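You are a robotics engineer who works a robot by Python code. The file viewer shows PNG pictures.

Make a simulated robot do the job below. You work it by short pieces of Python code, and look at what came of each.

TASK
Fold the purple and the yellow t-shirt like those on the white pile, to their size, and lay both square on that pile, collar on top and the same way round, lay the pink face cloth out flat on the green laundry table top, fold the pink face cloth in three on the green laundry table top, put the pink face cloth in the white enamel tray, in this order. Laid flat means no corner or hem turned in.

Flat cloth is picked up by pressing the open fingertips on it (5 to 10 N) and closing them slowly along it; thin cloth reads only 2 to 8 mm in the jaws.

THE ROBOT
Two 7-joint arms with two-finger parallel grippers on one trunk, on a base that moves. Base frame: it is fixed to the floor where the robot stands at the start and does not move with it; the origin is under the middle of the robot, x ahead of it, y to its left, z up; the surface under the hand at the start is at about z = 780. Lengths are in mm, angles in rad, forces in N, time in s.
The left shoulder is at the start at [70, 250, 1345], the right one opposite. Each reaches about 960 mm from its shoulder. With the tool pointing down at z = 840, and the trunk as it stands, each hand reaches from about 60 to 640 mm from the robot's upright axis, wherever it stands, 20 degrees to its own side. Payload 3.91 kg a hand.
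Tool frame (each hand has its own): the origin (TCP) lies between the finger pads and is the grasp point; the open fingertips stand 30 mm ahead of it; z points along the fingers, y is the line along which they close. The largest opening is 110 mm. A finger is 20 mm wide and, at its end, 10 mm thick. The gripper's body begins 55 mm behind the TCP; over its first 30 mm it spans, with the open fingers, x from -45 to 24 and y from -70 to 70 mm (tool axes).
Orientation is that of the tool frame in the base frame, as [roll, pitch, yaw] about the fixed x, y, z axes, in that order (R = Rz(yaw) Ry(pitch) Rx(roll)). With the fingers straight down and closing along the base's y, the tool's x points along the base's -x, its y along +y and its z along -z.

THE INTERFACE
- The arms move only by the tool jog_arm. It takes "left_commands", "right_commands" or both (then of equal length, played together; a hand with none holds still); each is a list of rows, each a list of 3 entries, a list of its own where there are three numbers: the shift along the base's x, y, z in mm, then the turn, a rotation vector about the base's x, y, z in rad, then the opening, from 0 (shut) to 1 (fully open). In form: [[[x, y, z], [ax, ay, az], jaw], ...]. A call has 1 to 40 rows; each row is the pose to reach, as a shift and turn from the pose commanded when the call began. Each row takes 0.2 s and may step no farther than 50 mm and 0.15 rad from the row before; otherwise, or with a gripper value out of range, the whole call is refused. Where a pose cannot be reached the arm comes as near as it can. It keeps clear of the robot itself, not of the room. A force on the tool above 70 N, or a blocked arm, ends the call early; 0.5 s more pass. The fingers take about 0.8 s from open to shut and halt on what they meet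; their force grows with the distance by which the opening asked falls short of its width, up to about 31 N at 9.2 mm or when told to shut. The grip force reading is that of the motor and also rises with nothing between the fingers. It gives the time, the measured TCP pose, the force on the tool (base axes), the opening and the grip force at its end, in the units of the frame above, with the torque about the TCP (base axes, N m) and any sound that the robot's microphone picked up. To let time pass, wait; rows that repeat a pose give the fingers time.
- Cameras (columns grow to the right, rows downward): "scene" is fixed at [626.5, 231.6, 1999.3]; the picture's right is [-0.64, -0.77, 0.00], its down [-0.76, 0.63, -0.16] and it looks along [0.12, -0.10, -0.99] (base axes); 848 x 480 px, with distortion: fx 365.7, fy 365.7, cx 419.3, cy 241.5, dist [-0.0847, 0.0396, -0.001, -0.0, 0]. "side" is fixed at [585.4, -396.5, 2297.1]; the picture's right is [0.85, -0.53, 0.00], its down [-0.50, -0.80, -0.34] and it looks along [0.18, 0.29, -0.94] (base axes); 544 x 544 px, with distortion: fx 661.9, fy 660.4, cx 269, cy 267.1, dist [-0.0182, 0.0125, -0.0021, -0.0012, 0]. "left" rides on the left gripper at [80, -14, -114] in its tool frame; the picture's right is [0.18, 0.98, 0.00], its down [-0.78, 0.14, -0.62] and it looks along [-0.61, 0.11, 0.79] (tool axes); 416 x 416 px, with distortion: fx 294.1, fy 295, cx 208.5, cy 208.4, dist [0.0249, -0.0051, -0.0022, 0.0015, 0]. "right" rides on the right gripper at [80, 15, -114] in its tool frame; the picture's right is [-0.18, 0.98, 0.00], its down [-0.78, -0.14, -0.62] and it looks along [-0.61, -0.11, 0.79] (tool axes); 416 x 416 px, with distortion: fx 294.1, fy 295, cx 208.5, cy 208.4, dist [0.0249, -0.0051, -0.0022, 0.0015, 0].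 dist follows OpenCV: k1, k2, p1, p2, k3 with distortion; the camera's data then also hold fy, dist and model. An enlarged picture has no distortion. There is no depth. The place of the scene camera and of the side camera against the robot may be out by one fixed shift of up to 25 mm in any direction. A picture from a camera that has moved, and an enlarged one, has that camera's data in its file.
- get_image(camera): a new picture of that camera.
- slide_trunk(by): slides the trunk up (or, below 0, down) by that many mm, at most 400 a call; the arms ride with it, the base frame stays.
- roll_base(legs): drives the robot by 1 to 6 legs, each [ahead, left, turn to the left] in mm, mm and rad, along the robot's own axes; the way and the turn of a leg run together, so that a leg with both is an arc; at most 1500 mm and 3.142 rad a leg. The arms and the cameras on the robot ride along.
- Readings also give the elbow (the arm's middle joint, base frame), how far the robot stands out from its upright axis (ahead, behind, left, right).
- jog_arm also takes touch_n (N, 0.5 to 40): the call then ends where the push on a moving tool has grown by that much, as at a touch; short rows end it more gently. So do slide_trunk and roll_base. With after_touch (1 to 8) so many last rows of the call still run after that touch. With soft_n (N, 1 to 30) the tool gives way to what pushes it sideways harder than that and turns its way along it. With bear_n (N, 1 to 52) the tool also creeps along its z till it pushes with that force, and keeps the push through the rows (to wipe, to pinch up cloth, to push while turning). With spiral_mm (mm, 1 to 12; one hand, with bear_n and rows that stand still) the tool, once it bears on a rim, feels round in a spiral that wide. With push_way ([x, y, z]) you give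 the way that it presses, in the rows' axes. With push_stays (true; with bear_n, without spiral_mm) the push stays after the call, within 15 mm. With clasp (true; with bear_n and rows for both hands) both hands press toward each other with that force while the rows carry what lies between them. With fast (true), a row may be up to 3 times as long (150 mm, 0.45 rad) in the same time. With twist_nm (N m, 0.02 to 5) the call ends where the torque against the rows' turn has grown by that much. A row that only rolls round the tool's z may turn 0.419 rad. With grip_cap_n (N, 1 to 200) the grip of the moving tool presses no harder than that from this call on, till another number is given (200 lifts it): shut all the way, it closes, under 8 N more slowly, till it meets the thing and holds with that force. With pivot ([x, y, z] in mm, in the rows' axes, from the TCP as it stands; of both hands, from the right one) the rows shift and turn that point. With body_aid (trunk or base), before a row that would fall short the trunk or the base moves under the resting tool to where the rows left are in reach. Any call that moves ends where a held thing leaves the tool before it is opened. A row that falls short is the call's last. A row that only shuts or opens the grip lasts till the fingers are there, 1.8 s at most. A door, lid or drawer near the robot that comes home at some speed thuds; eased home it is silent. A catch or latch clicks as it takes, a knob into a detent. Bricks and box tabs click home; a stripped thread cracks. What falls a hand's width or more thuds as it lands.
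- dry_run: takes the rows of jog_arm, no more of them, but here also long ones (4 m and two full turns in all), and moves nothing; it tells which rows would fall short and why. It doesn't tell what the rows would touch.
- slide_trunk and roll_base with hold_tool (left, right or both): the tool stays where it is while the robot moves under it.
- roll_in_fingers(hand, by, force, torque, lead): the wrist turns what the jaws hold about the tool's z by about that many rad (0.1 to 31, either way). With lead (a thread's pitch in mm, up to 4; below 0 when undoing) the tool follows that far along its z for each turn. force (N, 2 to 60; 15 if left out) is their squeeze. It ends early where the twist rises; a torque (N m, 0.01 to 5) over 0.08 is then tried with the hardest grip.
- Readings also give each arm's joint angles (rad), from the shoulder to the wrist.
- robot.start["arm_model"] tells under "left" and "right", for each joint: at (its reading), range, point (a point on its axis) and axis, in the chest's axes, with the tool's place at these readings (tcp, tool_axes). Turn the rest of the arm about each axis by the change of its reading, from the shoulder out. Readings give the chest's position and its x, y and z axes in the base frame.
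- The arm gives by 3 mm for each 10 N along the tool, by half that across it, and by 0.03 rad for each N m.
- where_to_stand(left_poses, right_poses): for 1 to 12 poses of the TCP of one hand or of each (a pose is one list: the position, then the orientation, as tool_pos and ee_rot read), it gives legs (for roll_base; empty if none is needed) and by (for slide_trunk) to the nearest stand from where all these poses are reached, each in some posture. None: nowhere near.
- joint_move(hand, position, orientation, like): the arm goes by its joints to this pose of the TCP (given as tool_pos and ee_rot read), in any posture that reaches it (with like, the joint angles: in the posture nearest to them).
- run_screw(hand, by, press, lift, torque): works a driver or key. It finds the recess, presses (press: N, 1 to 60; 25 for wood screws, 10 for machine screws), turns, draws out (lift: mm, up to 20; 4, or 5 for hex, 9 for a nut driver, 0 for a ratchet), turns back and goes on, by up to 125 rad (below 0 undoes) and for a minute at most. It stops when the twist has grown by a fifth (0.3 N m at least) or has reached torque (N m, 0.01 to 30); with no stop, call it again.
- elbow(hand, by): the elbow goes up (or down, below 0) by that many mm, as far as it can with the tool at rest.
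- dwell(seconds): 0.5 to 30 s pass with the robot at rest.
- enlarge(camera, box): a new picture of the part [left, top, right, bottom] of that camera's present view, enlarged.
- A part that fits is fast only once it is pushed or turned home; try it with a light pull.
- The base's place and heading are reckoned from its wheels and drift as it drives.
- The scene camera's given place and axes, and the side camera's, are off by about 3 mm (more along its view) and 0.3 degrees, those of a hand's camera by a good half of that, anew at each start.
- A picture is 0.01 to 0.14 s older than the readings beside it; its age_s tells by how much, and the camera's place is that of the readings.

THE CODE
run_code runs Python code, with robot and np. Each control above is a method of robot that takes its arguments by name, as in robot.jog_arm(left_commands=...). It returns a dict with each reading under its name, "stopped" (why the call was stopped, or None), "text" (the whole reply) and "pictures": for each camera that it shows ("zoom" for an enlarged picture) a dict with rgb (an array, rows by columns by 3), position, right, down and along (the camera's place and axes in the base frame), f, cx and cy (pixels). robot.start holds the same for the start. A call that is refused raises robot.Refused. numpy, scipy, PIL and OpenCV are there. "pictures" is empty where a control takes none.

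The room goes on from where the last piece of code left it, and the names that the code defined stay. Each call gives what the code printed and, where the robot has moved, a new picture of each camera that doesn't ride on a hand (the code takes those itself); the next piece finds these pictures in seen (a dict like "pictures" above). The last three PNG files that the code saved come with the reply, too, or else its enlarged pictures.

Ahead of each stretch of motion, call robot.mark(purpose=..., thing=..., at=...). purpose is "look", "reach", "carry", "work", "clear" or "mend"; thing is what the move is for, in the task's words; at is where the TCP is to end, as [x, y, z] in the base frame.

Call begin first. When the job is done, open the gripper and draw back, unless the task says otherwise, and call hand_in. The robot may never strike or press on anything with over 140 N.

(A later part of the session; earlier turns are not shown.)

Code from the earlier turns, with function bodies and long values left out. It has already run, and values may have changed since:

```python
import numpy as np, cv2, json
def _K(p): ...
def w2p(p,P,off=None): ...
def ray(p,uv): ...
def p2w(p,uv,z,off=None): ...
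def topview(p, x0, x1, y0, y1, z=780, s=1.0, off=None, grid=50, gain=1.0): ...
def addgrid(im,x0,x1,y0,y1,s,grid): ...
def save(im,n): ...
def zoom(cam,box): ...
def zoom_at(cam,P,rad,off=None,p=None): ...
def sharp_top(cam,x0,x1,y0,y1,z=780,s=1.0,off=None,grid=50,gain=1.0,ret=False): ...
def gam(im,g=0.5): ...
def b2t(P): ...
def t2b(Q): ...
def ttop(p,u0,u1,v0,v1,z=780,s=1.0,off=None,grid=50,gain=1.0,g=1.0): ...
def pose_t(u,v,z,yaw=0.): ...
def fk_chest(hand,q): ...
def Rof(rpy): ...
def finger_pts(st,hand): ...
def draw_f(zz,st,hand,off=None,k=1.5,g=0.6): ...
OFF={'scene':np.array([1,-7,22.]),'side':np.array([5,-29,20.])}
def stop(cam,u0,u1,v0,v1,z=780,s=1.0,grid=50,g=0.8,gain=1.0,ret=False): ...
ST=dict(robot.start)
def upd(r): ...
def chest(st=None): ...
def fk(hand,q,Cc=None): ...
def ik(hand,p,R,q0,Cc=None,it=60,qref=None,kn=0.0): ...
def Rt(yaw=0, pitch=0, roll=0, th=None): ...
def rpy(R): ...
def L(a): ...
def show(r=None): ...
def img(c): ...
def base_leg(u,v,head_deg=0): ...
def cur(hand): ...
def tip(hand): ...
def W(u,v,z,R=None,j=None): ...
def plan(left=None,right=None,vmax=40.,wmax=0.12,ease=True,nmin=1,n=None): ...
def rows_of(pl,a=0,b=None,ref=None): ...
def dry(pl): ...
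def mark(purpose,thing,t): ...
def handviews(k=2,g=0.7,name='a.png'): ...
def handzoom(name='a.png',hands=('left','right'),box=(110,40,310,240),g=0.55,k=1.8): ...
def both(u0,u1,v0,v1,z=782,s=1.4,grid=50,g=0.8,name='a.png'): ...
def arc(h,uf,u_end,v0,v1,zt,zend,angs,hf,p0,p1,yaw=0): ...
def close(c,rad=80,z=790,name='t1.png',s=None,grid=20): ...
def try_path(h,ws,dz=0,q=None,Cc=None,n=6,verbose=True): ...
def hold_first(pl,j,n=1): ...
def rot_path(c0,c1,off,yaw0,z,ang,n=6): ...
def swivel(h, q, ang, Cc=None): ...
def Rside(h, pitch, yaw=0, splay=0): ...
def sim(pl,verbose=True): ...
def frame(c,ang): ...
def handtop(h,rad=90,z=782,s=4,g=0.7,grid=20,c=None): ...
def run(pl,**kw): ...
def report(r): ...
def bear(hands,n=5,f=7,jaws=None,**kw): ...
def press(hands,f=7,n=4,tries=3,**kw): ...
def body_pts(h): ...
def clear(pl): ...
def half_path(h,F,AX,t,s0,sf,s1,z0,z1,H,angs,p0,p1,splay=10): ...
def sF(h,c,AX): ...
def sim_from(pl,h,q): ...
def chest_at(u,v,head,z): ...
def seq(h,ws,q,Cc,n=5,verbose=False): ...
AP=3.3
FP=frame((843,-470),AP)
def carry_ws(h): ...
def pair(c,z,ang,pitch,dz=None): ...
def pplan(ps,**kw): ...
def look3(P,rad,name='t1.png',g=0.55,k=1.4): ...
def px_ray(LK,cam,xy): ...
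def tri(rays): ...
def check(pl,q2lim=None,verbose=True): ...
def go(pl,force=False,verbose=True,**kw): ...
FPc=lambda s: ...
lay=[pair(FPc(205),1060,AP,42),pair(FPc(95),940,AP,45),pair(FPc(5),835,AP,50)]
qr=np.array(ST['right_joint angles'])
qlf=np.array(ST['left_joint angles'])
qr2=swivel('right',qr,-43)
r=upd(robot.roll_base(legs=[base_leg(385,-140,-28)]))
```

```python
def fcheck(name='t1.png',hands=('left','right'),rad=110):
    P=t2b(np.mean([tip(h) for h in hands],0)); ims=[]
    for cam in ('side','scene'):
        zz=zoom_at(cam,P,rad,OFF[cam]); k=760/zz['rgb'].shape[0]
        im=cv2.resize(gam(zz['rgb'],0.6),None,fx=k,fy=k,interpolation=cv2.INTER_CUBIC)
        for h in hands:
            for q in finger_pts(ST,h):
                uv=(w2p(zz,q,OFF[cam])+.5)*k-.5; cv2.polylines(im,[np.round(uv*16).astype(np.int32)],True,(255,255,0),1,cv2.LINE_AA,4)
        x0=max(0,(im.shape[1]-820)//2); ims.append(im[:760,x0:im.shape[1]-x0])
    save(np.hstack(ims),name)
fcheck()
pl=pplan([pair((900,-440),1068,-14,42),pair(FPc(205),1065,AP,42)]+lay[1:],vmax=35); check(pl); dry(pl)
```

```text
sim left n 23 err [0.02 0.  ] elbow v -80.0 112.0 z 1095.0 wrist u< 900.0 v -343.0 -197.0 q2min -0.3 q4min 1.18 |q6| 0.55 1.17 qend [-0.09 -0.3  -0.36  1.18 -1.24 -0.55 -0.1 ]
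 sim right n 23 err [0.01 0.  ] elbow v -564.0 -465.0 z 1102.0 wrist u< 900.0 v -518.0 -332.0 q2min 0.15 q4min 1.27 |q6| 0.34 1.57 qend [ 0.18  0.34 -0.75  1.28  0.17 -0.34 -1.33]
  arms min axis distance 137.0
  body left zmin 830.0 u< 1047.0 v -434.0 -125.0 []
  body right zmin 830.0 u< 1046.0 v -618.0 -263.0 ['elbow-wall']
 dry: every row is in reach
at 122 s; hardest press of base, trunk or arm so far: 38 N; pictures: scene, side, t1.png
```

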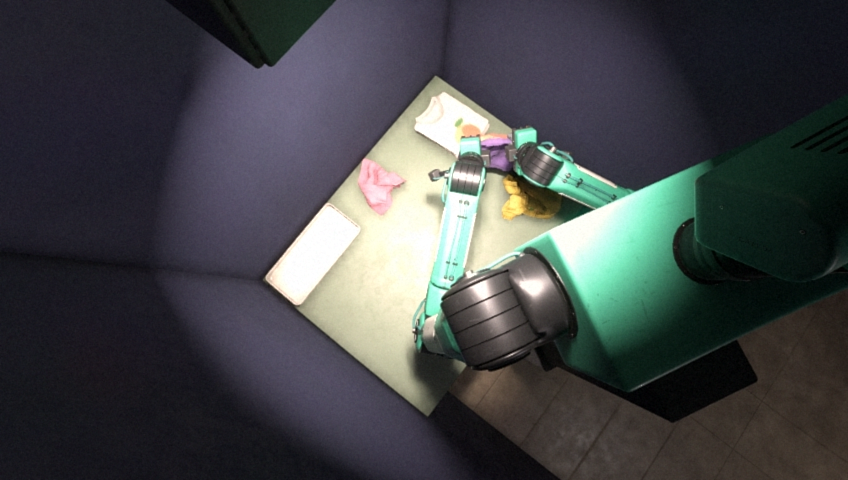

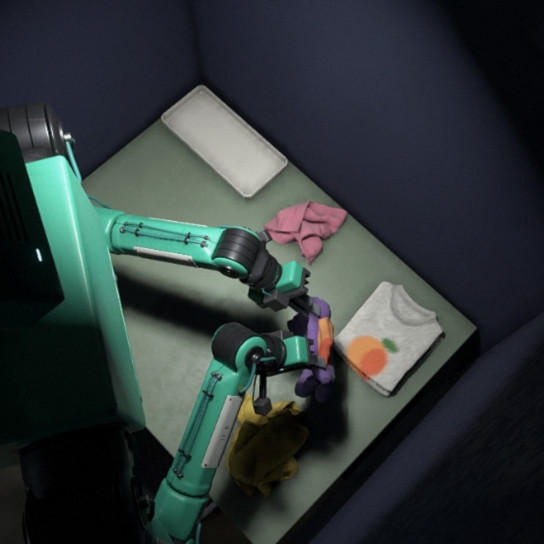

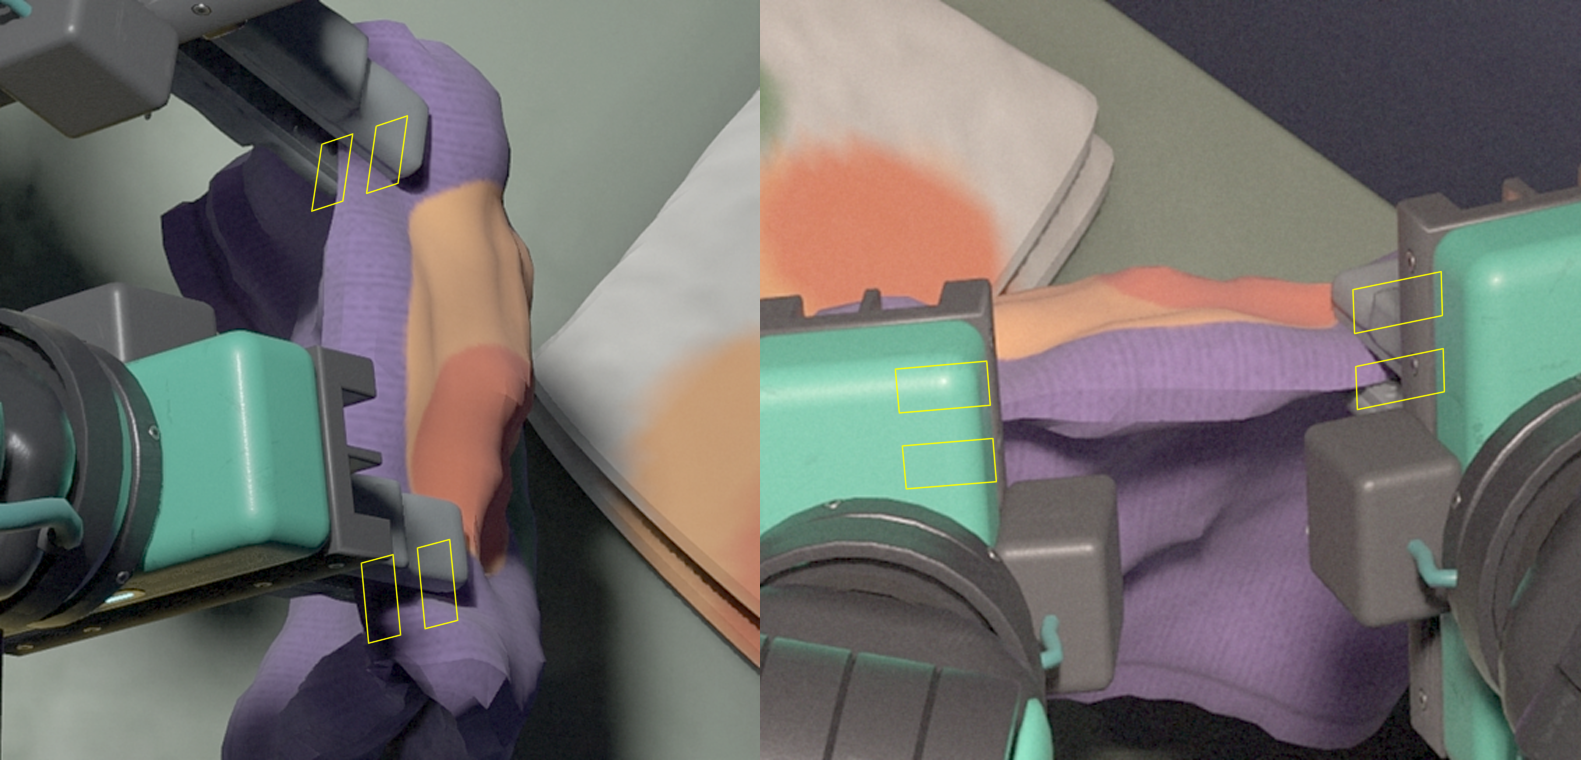

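```python
res=sim(pl,False)
for i in range(0,len(pl['right'][0]),2): print(i,b2t(pl['right'][0][i]).round(),res['right'][0][i,3].round(),res['left'][0][i,3].round(),res['left'][1][i,1].round(2))
qr=np.array(ST['right_joint angles'])
for sw in (-5,-10,-15): print(sw,b2t(fk('right',swivel('right',qr,sw))[2][3]).round(1)-b2t(fk('right',qr)[2][3]).round(1))
```

```text
0 [ 725. -418. 1078.] [ 301. -465. 1102.] [ 574.  112. 1101.] 0.18
2 [ 769. -444. 1082.] [ 332. -496. 1108.] [ 572.   74. 1096.] 0.1
4 [ 824. -470. 1085.] [ 370. -528. 1121.] [ 575.   30. 1095.] 0.0
6 [ 882. -487. 1086.] [ 413. -550. 1137.] [ 585.   -9. 1099.] -0.07
8 [ 958. -498. 1086.] [ 475. -556. 1161.] [ 617.  -41. 1108.] -0.11
10 [1021. -507. 1084.] [ 527. -556. 1190.] [ 644.  -69. 1120.] -0.14
12 [1023. -511. 1074.] [ 525. -562. 1192.] [ 638.  -78. 1122.] -0.17
14 [ 981. -514. 1027.] [ 480. -564. 1168.] [ 598.  -65. 1112.] -0.19
16 [ 929. -516.  968.] [ 427. -563. 1147.] [ 554.  -53. 1108.] -0.21
18 [ 888. -518.  921.] [ 388. -557. 1135.] [ 522.  -51. 1109.] -0.25
20 [ 848. -520.  874.] [ 354. -547. 1127.] [ 497.  -56. 1114.] -0.29
22 [ 828. -521.  850.] [ 341. -540. 1123.] [ 492.  -58. 1115.] -0.3
-5 [-9.  27.  -2.8]
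-10 [-16.3  54.5  -3.7]
-15 [-22.   82.4  -2.7]
at 122 s; hardest press of base, trunk or arm so far: 38 N; pictures: none, as the robot has not moved
```

```python
r=upd(robot.elbow(hand='left',by=35)); report(r)
pl=pplan([pair((870,-432),1068,-18,42)],vmax=35); go(pl)
r=upd(robot.elbow(hand='right',by=-25)); report(r); show()
FP=frame((837,-474),AP)   # pile's fold end in the hands' reckoning
FPc=lambda s: FP(s,0)
pl=pplan([pair(FPc(205),1062,AP,42)],vmax=28,wmax=0.08); go(pl)
handviews(name='t2.png',k=1.8,g=0.55)
LK=look3([1030,-460,930],160)
```

```text
sim left n 5 err [0. 0.] elbow v 82.0 159.0 z 1115.0 wrist u< 778.0 v -259.0 -198.0 q2min 0.26 q4min 1.97 |q6| 1.06 1.19 qend [ 0.19  0.26 -0.73  1.97 -0.02 -1.19 -0.7 ]
 sim right n 5 err [0.01 0.  ] elbow v -536.0 -468.0 z 1103.0 wrist u< 715.0 v -423.0 -335.0 q2min 0.23 q4min 1.93 |q6| 1.34 1.56 qend [ 0.26  0.29 -0.74  1.93 -0.07 -1.34 -0.92]
  arms min axis distance 137.0
  body left zmin 1069.0 u< 908.0 v -388.0 -127.0 []
  body right zmin 1070.0 u< 866.0 v -539.0 -266.0 []
 dry: every row is in reach
L tip [ 886.4 -382.8 1073.1] z [ 0.47 -0.55 -0.69] y [ 0.71 -0.23  0.67] w 7.6 F [-0.4  0.3  0.4] g 14.9 elb [ 690.   83. 1117.] q [ 0.2   0.27 -0.73  1.97 -0.   -1.19 -0.7 ]
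R tip [ 854.1 -482.  1064.2] z [ 0.62 -0.26 -0.74] y [-0.71  0.23 -0.67] w 7.6 F [-0.3 -0.3 -0.1] g 14.5 elb [ 378. -537. 1124.] q [ 0.26  0.29 -0.74  1.93 -0.08 -1.35 -0.92]
t 125.0 base [ 384. -142.] -28.4 chest z 1495.0 stopped None
L tip [ 886.4 -383.  1072.7] z [ 0.47 -0.55 -0.69] y [ 0.71 -0.23  0.67] w 7.6 F [-0.5  0.4 -0.2] g 15.0 elb [ 689.   81. 1117.] q [ 0.2   0.26 -0.73  1.97 -0.01 -1.19 -0.7 ]
R tip [ 854.4 -481.9 1063.5] z [ 0.62 -0.26 -0.74] y [-0.71  0.23 -0.67] w 7.6 F [0. 0. 0.] g 14.5 elb [ 370. -465. 1104.] q [ 0.14  0.13 -0.56  1.93 -0.16 -1.32 -1.13]
t 126.1 base [ 384. -142.] -28.4 chest z 1495.5 stopped None
 sim left n 9 err [0. 0.] elbow v -13.0 77.0 z 1117.0 wrist u< 894.0 v -334.0 -264.0 q2min 0.1 q4min 1.57 |q6| 1.19 1.2 qend [ 0.4   0.1  -0.59  1.57 -0.17 -1.19 -0.52]
 sim right n 9 err [0. 0.] elbow v -521.0 -468.0 z 1106.0 wrist u< 894.0 v -509.0 -427.0 q2min 0.07 q4min 1.29 |q6| 1.02 1.31 qend [ 0.59  0.07 -0.59  1.29  0.31 -1.02 -1.54]
  arms min axis distance 136.0
  body left zmin 1071.0 u< 1041.0 v -427.0 -193.0 []
  body right zmin 1072.0 u< 1040.0 v -610.0 -364.0 []
 dry: every row is in reach
L tip [1037.7 -409.9 1065.9] z [ 0.64 -0.34 -0.69] y [0.74 0.04 0.67] w 7.6 F [-0.4  0.3 -0.1] g 14.0 elb [ 730.  -12. 1134.] q [ 0.4   0.1  -0.6   1.58 -0.18 -1.19 -0.52]
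R tip [1044.5 -514.4 1058.4] z [ 0.67 -0.01 -0.74] y [-0.74 -0.04 -0.67] w 7.6 F [ 0.2 -0.1  0.3] g 15.2 elb [ 525. -523. 1172.] q [ 0.59  0.07 -0.6   1.3   0.31 -1.02 -1.54]
t 128.6 base [ 384. -142.] -28.4 chest z 1495.2 stopped None
at 130 s; hardest press of base, trunk or arm so far: 38 N; pictures: scene, side, t2.png, t1.png
```

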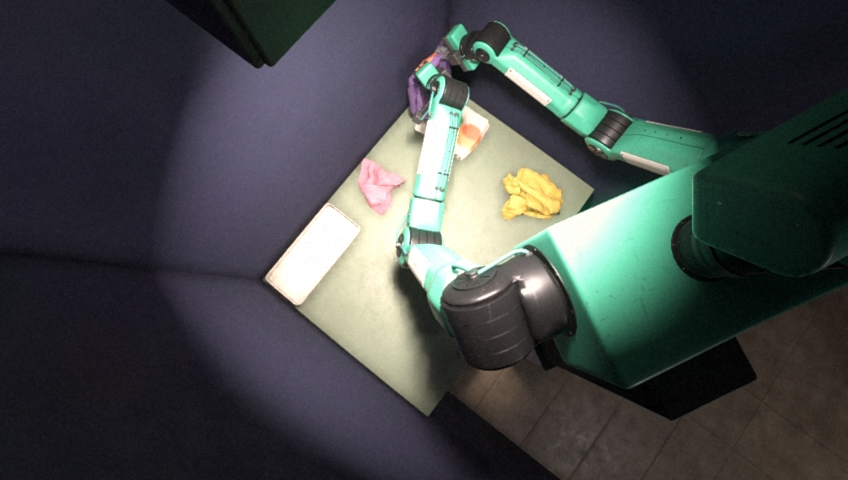

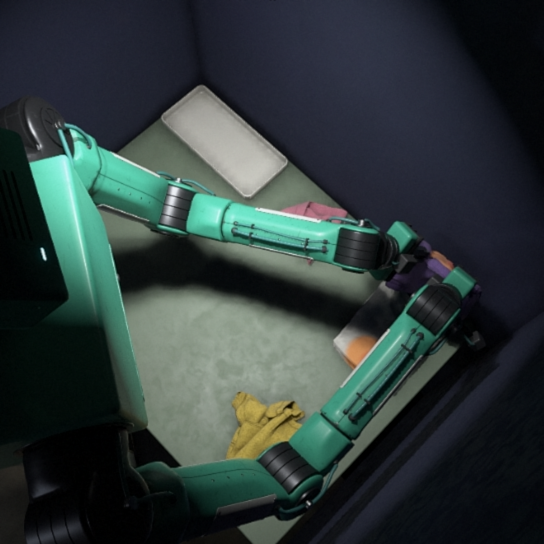

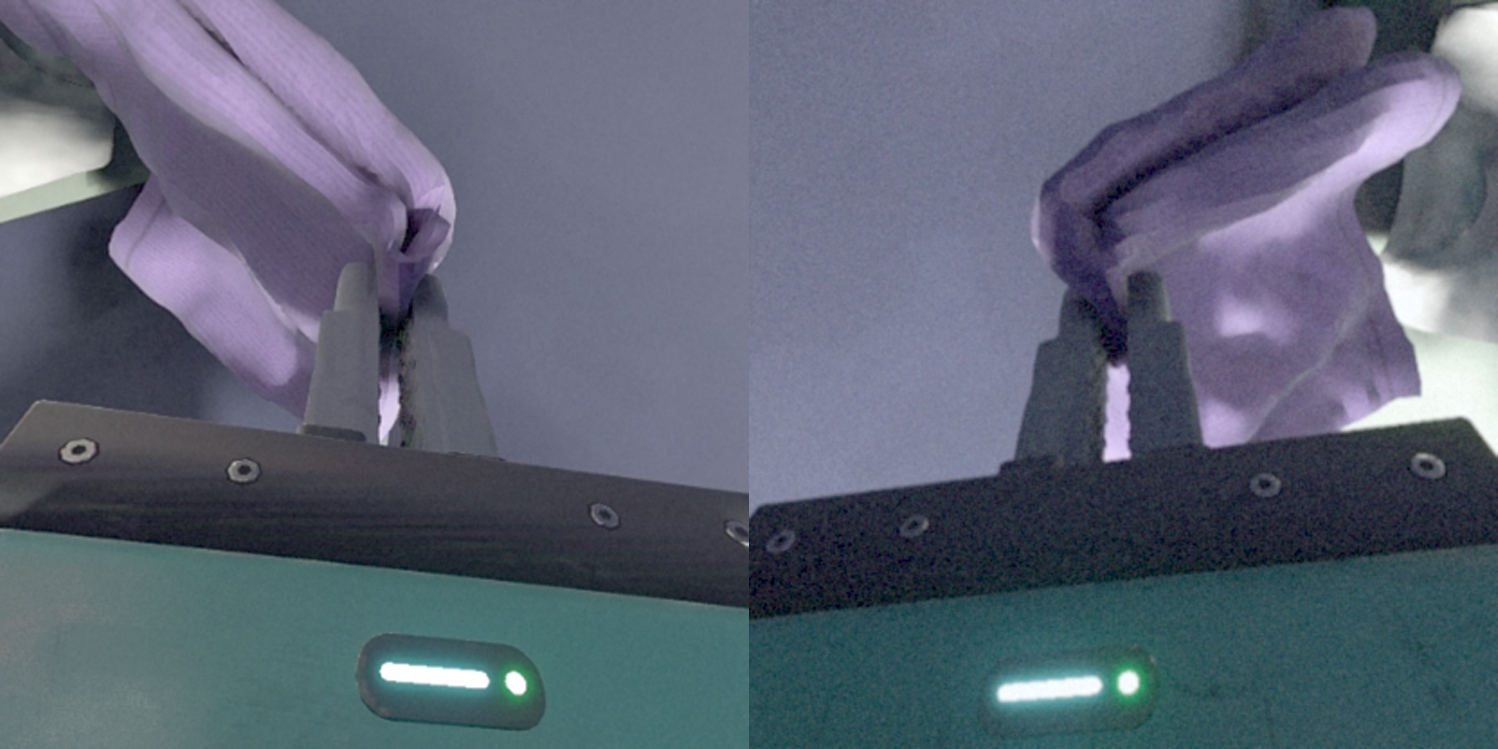

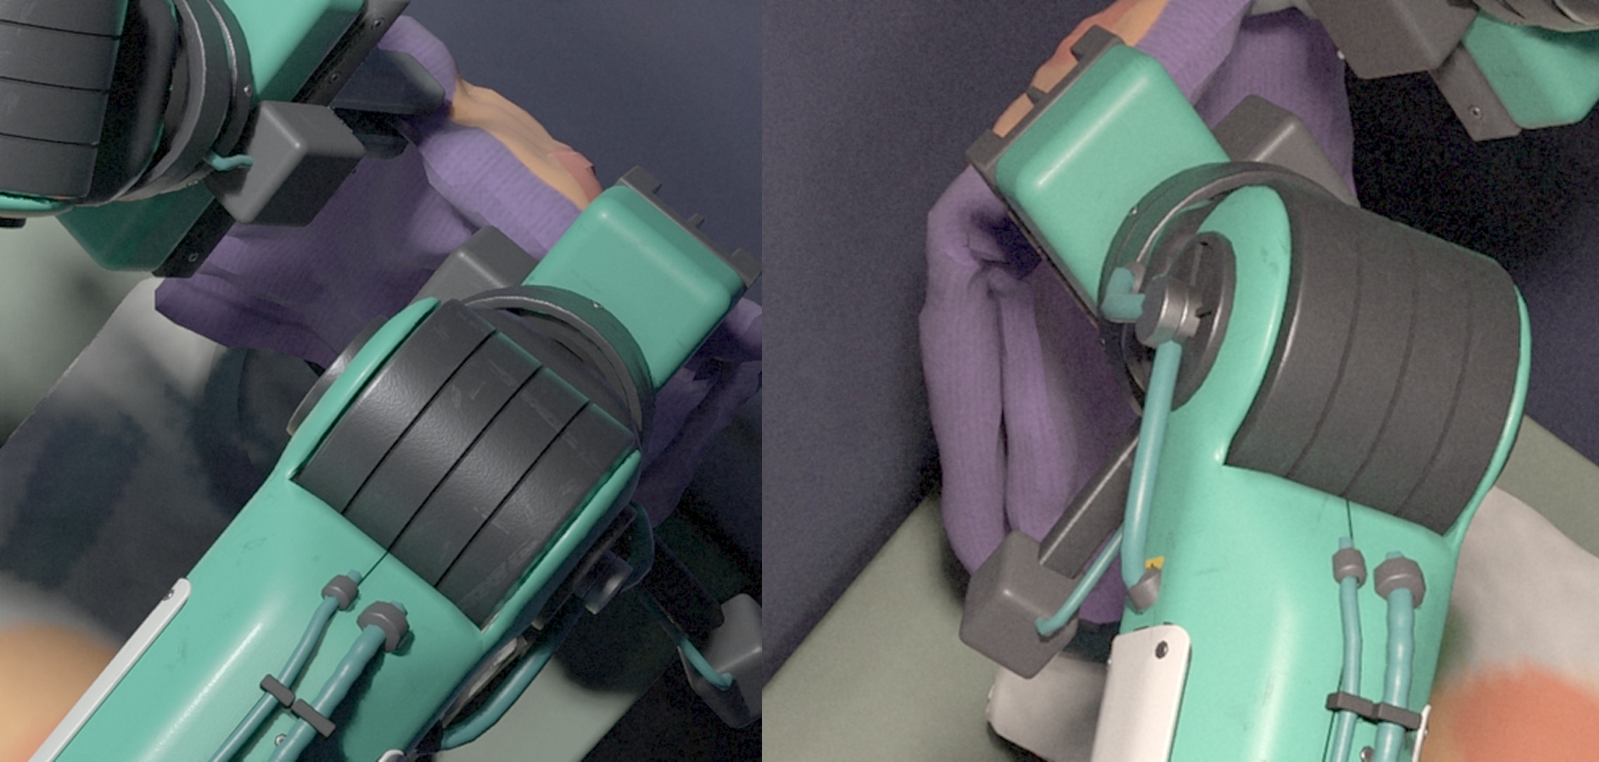

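```python
pR_=img('right'); pL_=img('left')
def hray(p,xy,k=1.8,ox=0): return np.array(p['position']),ray(p,[[(xy[0]-ox+.5)/k-.5,(xy[1]+.5)/k-.5]])[0]
print('hem left corner',tri([px_ray(LK,'side',(156,308)),hray(pR_,(1419,394),ox=749)]))
print('hem right corner',tri([hray(pL_,(110,250)),hray(pR_,(1455,85),ox=749)]))
o,d=hray(pR_,(1372,20),ox=749)
for v in (-530,-545,-555): 
    o_=b2t(o); d_=b2t(d); print('collar half right corner ray',(o_+d_*(v-o_[1])/d_[1]).round())
print(b2t(o))
save(cv2.resize(gam(zoom('right',[230,0,416,240])['rgb'],0.45),None,fx=2,fy=2),'t1.png')
```

```text
hem left corner (array([ 996.5, -387.2,  903.4]), np.float64(4.6))
hem right corner (array([1009.4, -536.1,  895.7]), np.float64(0.4))
collar half right corner ray [1144. -530.  652.]
collar half right corner ray [1094. -545.  774.]
collar half right corner ray [1061. -555.  855.]
[ 939.1810769  -592.11511954 1157.6       ]
at 130 s; hardest press of base, trunk or arm so far: 38 N; pictures: t1.png
```

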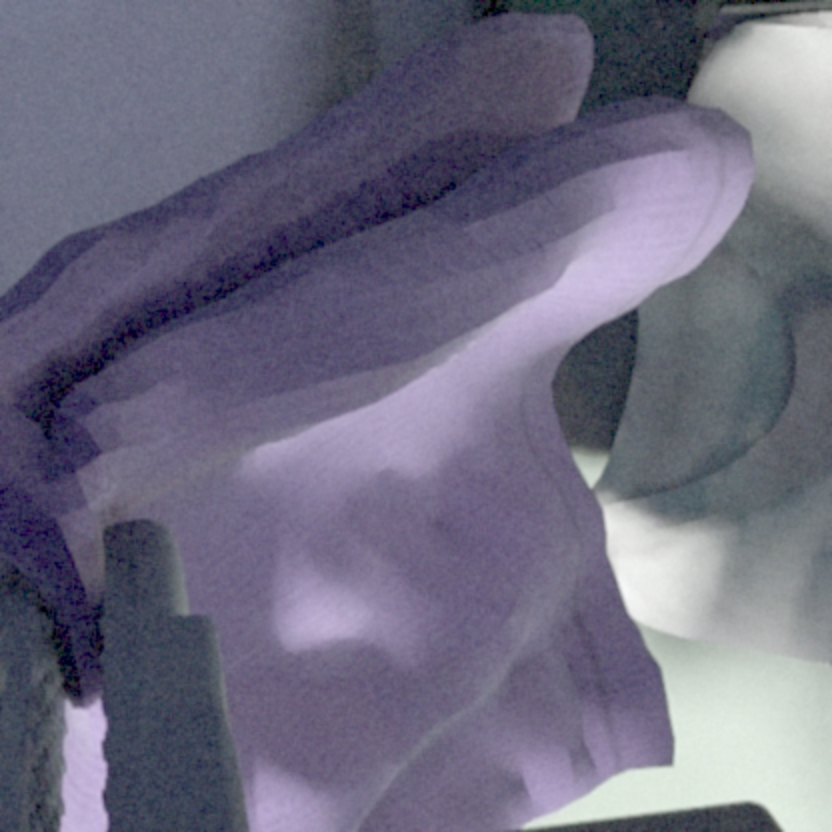

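```python
pl=pplan([pair(FPc(220),1052,AP,42),pair(FPc(212),1033,AP,42),pair(FPc(165),1008,AP,42),pair(FPc(105),948,AP,44)],vmax=20); go(pl)
handviews(name='t2.png',k=1.8,g=0.55)
LK=look3([1000,-460,860],150)
```

```text
sim left n 12 err [0. 0.] elbow v -13.0 3.0 z 1106.0 wrist u< 909.0 v -340.0 -333.0 q2min 0.04 q4min 1.49 |q6| 1.01 1.17 qend [ 0.2   0.04 -0.7   1.49 -0.47 -1.01 -0.3 ]
 sim right n 12 err [0. 0.] elbow v -524.0 -517.0 z 1127.0 wrist u< 909.0 v -515.0 -508.0 q2min 0.05 q4min 1.2 |q6| 0.79 1.01 qend [ 0.32  0.2  -0.6   1.4   0.29 -0.79 -1.55]
  arms min axis distance 138.0
  body left zmin 954.0 u< 1056.0 v -433.0 -265.0 []
  body right zmin 955.0 u< 1055.0 v -615.0 -455.0 []
 dry: every row is in reach
L tip [ 939.5 -417.2  952.4] z [ 0.67 -0.34 -0.67] y [0.72 0.04 0.7 ] w 7.6 F [-0.4  0.3  0.2] g 14.1 elb [6.500e+02 1.000e+00 1.106e+03] q [ 0.2   0.04 -0.7   1.48 -0.47 -1.   -0.31]
R tip [ 944.5 -519.1  944.9] z [ 0.69 -0.01 -0.72] y [-0.72 -0.04 -0.69] w 7.6 F [ 0.6 -0.1  0.4] g 14.6 elb [ 419. -522. 1127.] q [ 0.33  0.2  -0.6   1.39  0.3  -0.8  -1.56]
t 133.4 base [ 384. -142.] -28.4 chest z 1495.1 stopped None
at 133 s; hardest press of base, trunk or arm so far: 38 N; pictures: scene, side, t2.png, t1.png
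```

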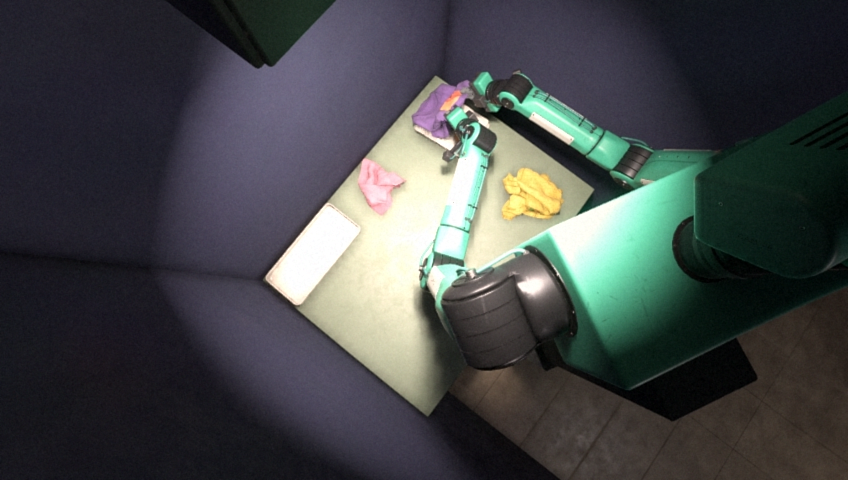

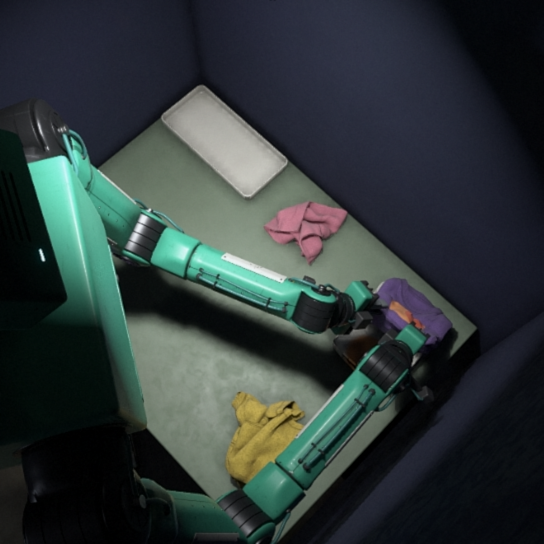

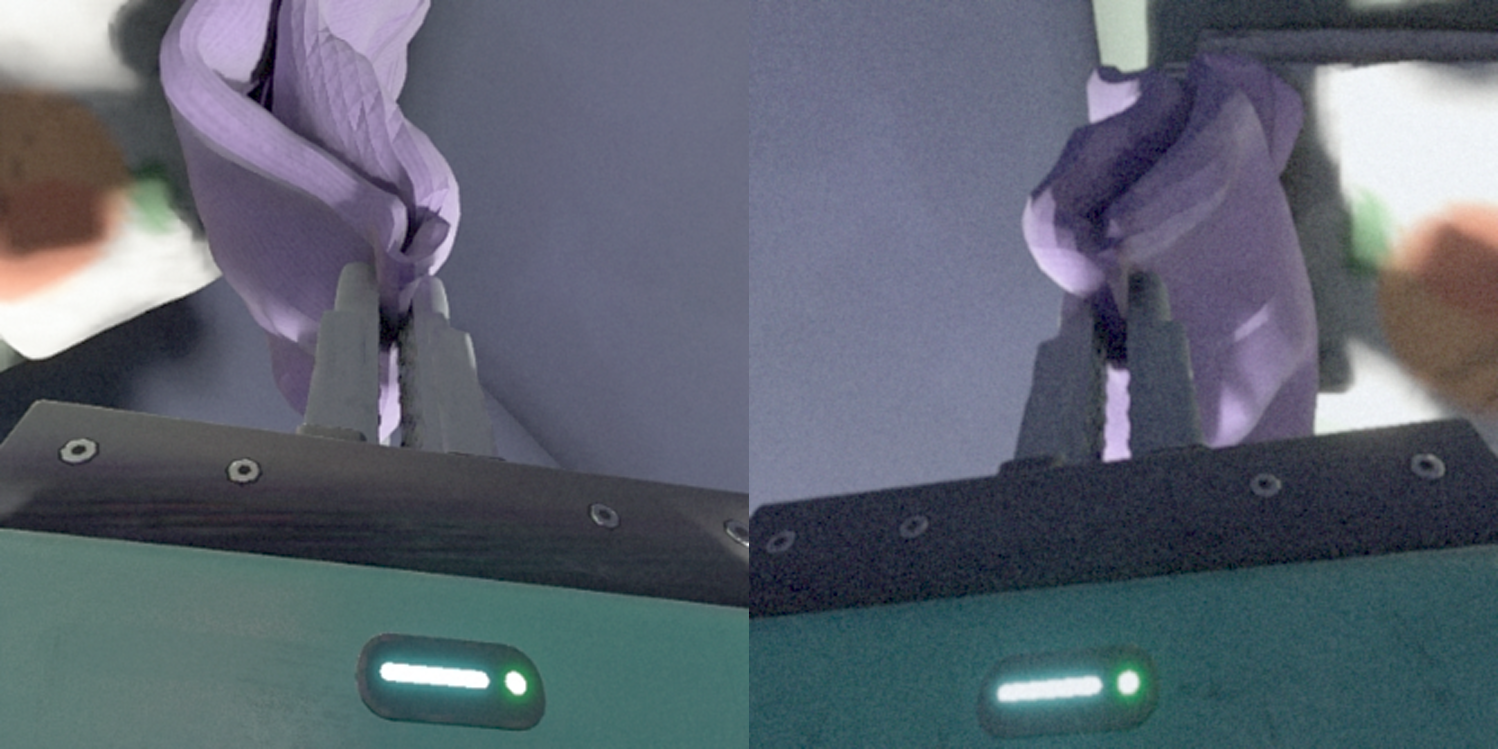

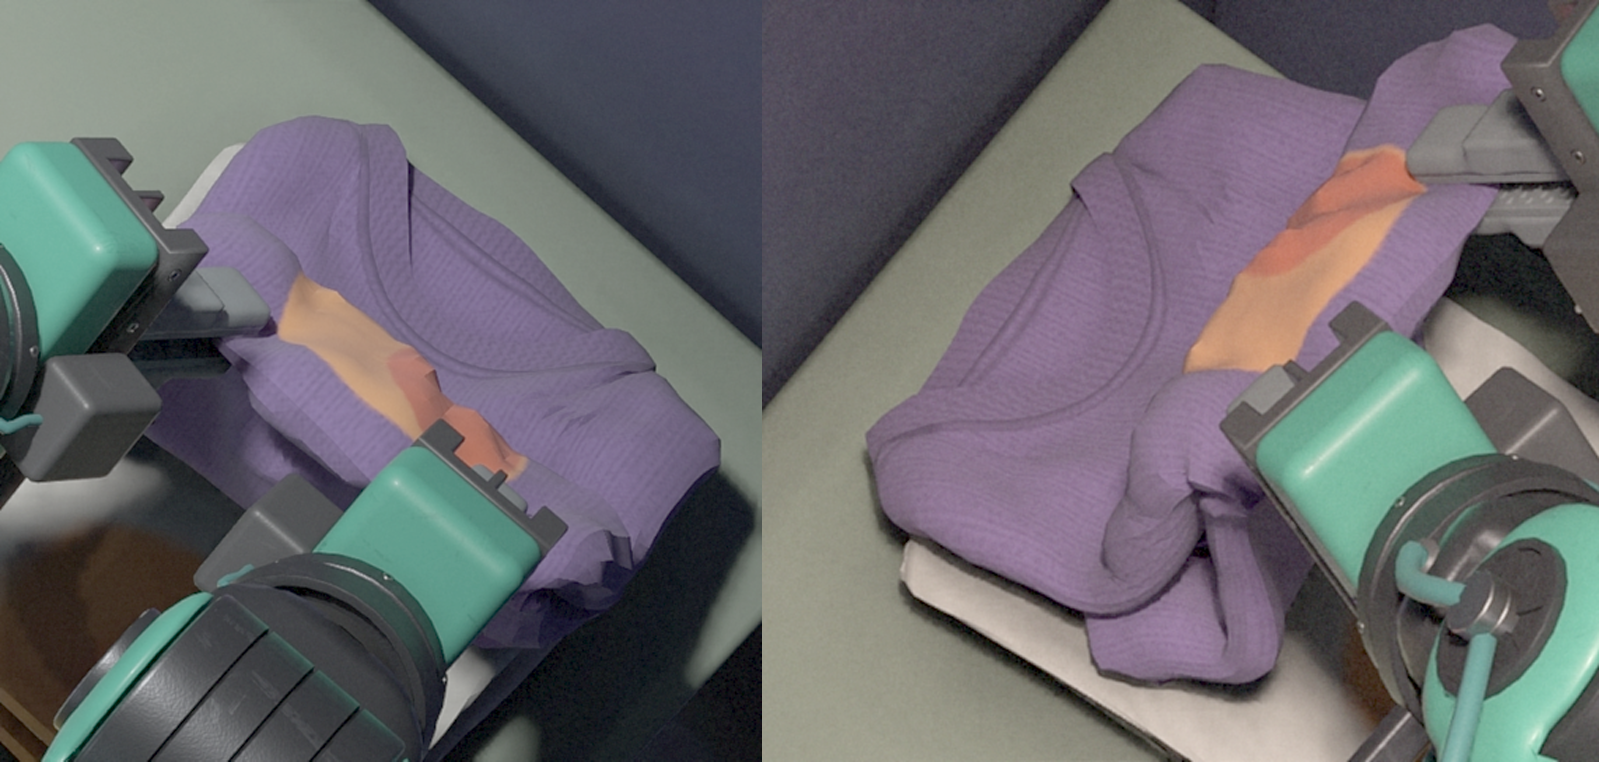

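```python
both(820,1130,-610,-300,z=825,s=2.4,grid=20,g=0.7,name='t1.png')
```

```text
at 133 s; hardest press of base, trunk or arm so far: 38 N; pictures: t1.png
```

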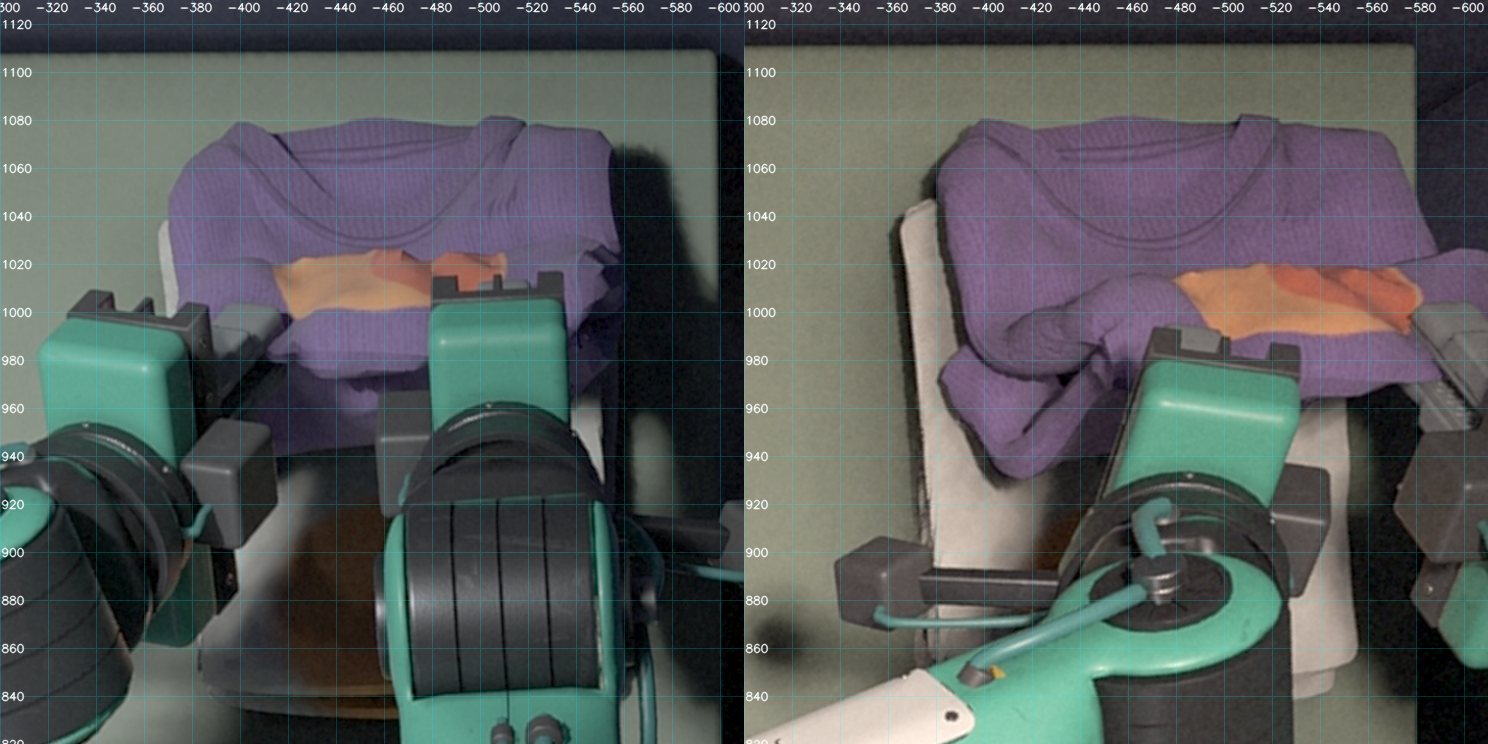

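```python
pl=pplan([pair(FPc(80),945,AP,46),pair(FPc(52),915,AP,48)],vmax=16); go(pl,verbose=False)
handviews(name='t2.png',k=1.8,g=0.55)
both(820,1130,-610,-300,z=825,s=2.4,grid=20,g=0.7,name='t1.png')
```

```text
dry: every row is in reach
L tip [ 885.6 -418.4  918.6] z [ 0.71 -0.33 -0.62] y [0.67 0.04 0.74] w 7.6 F [-0.4  0.2  0.5] g 15.1 elb [ 610.    5. 1099.] q [ 0.11  0.   -0.76  1.43 -0.7  -0.95 -0.16]
R tip [ 891.8 -523.5  911.1] z [ 0.74 -0.01 -0.67] y [-0.67 -0.04 -0.74] w 7.6 F [0.5 0.2 0.6] g 14.7 elb [ 359. -520. 1116.] q [ 0.18  0.26 -0.58  1.45  0.29 -0.62 -1.57]
t 135.1 base [ 384. -142.] -28.4 chest z 1495.3 stopped None
at 135 s; hardest press of base, trunk or arm so far: 38 N; pictures: scene, side, t2.png, t1.png
```

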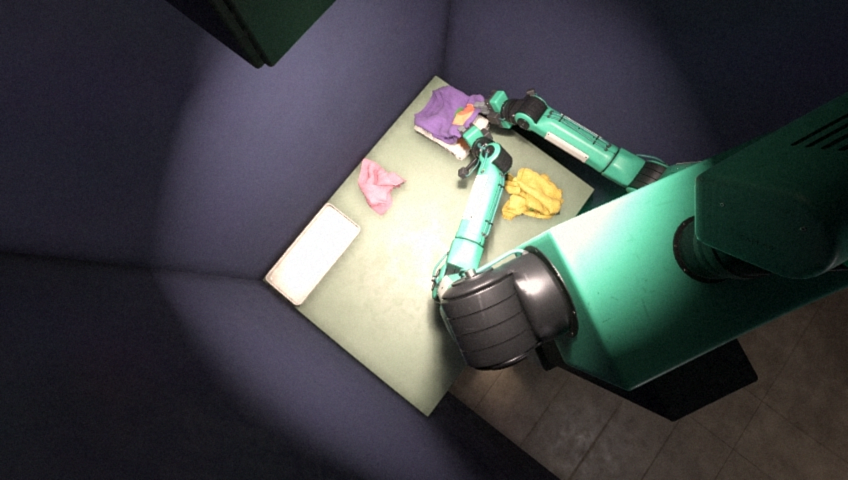

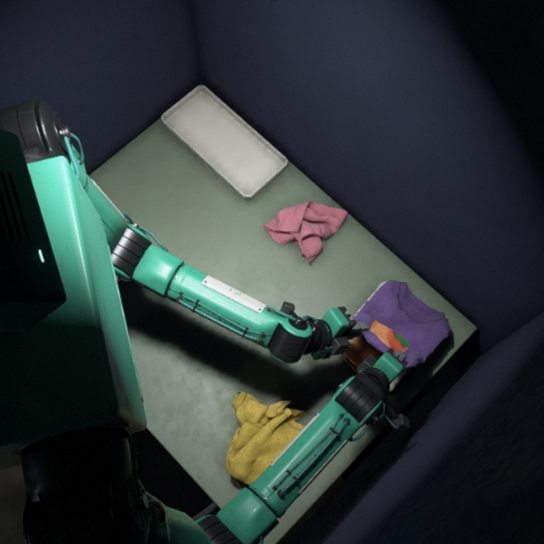

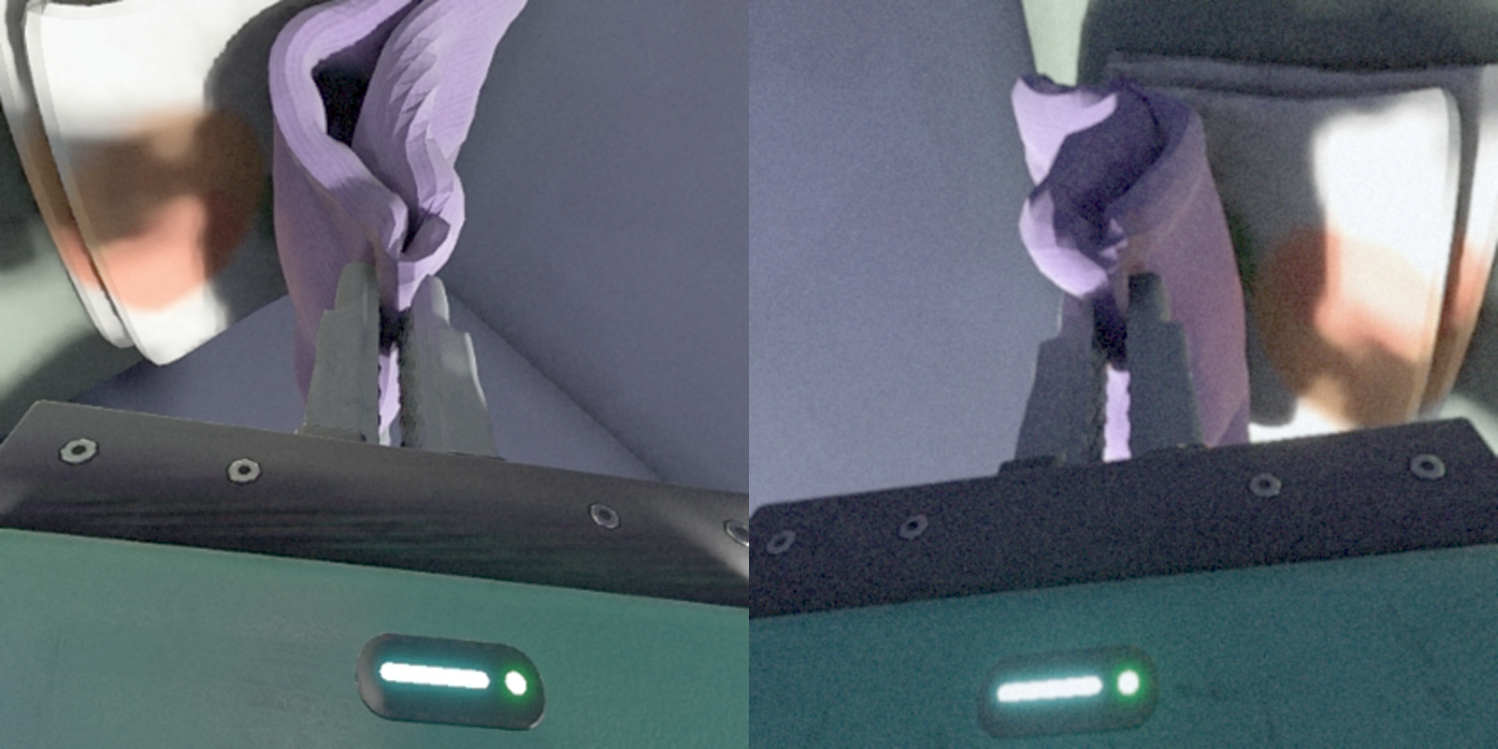

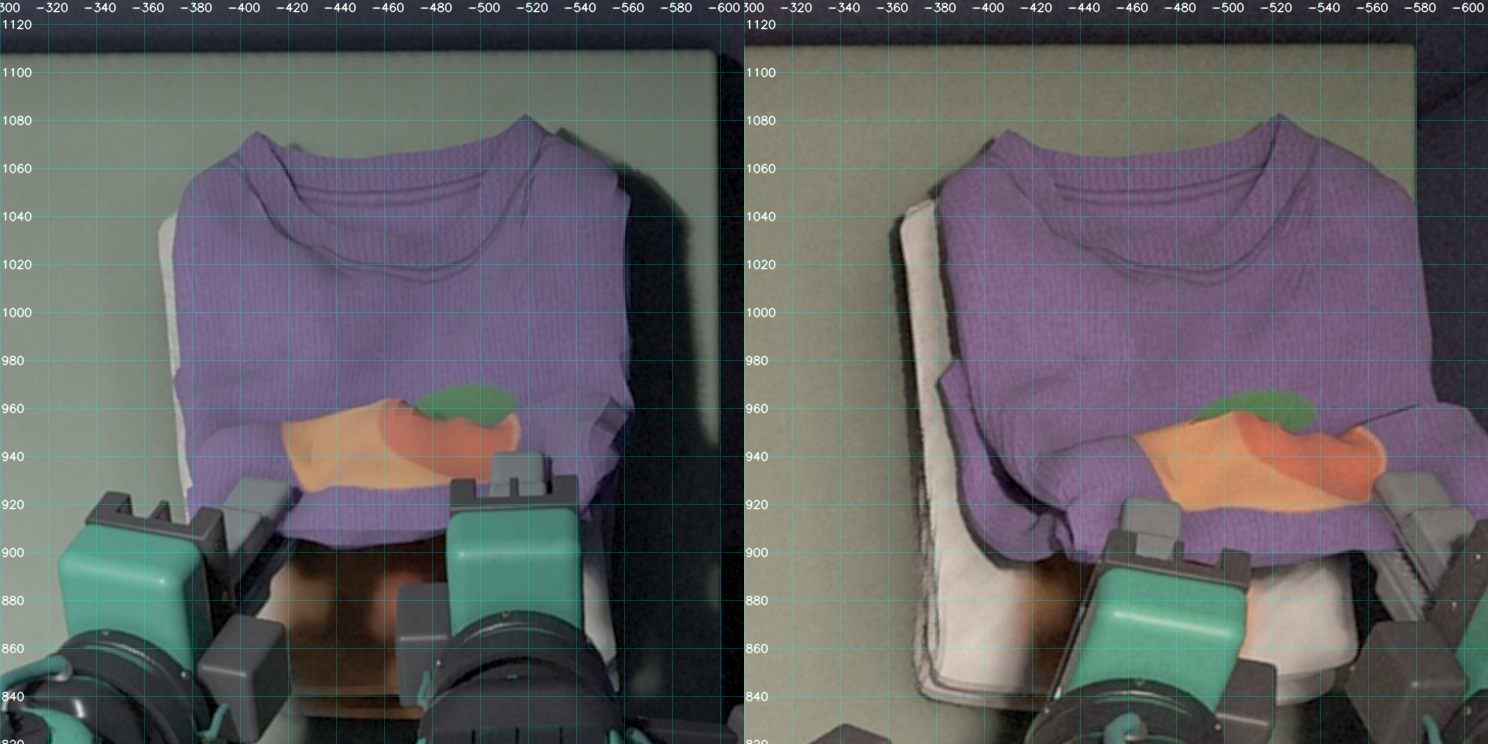

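```python
pl=pplan([pair(FP(28,4),880,AP,48),pair(FP(10,4),836,AP,48)],vmax=16); go(pl)
handviews(name='t2.png',k=1.8,g=0.55)
both(800,1110,-610,-300,z=830,s=2.4,grid=20,g=0.7,name='t1.png')
```

```text
sim left n 8 err [0. 0.] elbow v -6.0 6.0 z 1098.0 wrist u< 722.0 v -343.0 -341.0 q2min -0.05 q4min 1.21 |q6| 0.84 0.95 qend [ 0.07 -0.05 -0.79  1.21 -0.9  -0.84  0.08]
 sim right n 8 err [0. 0.] elbow v -518.0 -509.0 z 1112.0 wrist u< 721.0 v -519.0 -516.0 q2min 0.27 q4min 1.3 |q6| 0.42 0.61 qend [ 0.12  0.27 -0.6   1.3   0.29 -0.42 -1.6 ]
  arms min axis distance 138.0
  body left zmin 835.0 u< 873.0 v -435.0 -273.0 []
  body right zmin 835.0 u< 872.0 v -619.0 -464.0 []
 dry: every row is in reach
L tip [ 842.7 -417.4  840.6] z [ 0.71 -0.33 -0.62] y [0.67 0.04 0.74] w 7.6 F [-1.1  0.   1.9] g 14.5 elb [ 585.   -7. 1099.] q [ 0.07 -0.05 -0.79  1.2  -0.91 -0.83  0.09]
R tip [ 849.  -520.6  832.4] z [ 0.74 -0.01 -0.67] y [-0.67 -0.04 -0.74] w 7.6 F [-0.7  0.7  4. ] g 14.7 elb [ 338. -510. 1112.] q [ 0.13  0.27 -0.6   1.3   0.27 -0.42 -1.58]
t 137.4 base [ 383. -142.] -28.4 chest z 1495.3 stopped None
at 138 s; hardest press of base, trunk or arm so far: 38 N; pictures: scene, side, t2.png, t1.png
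```

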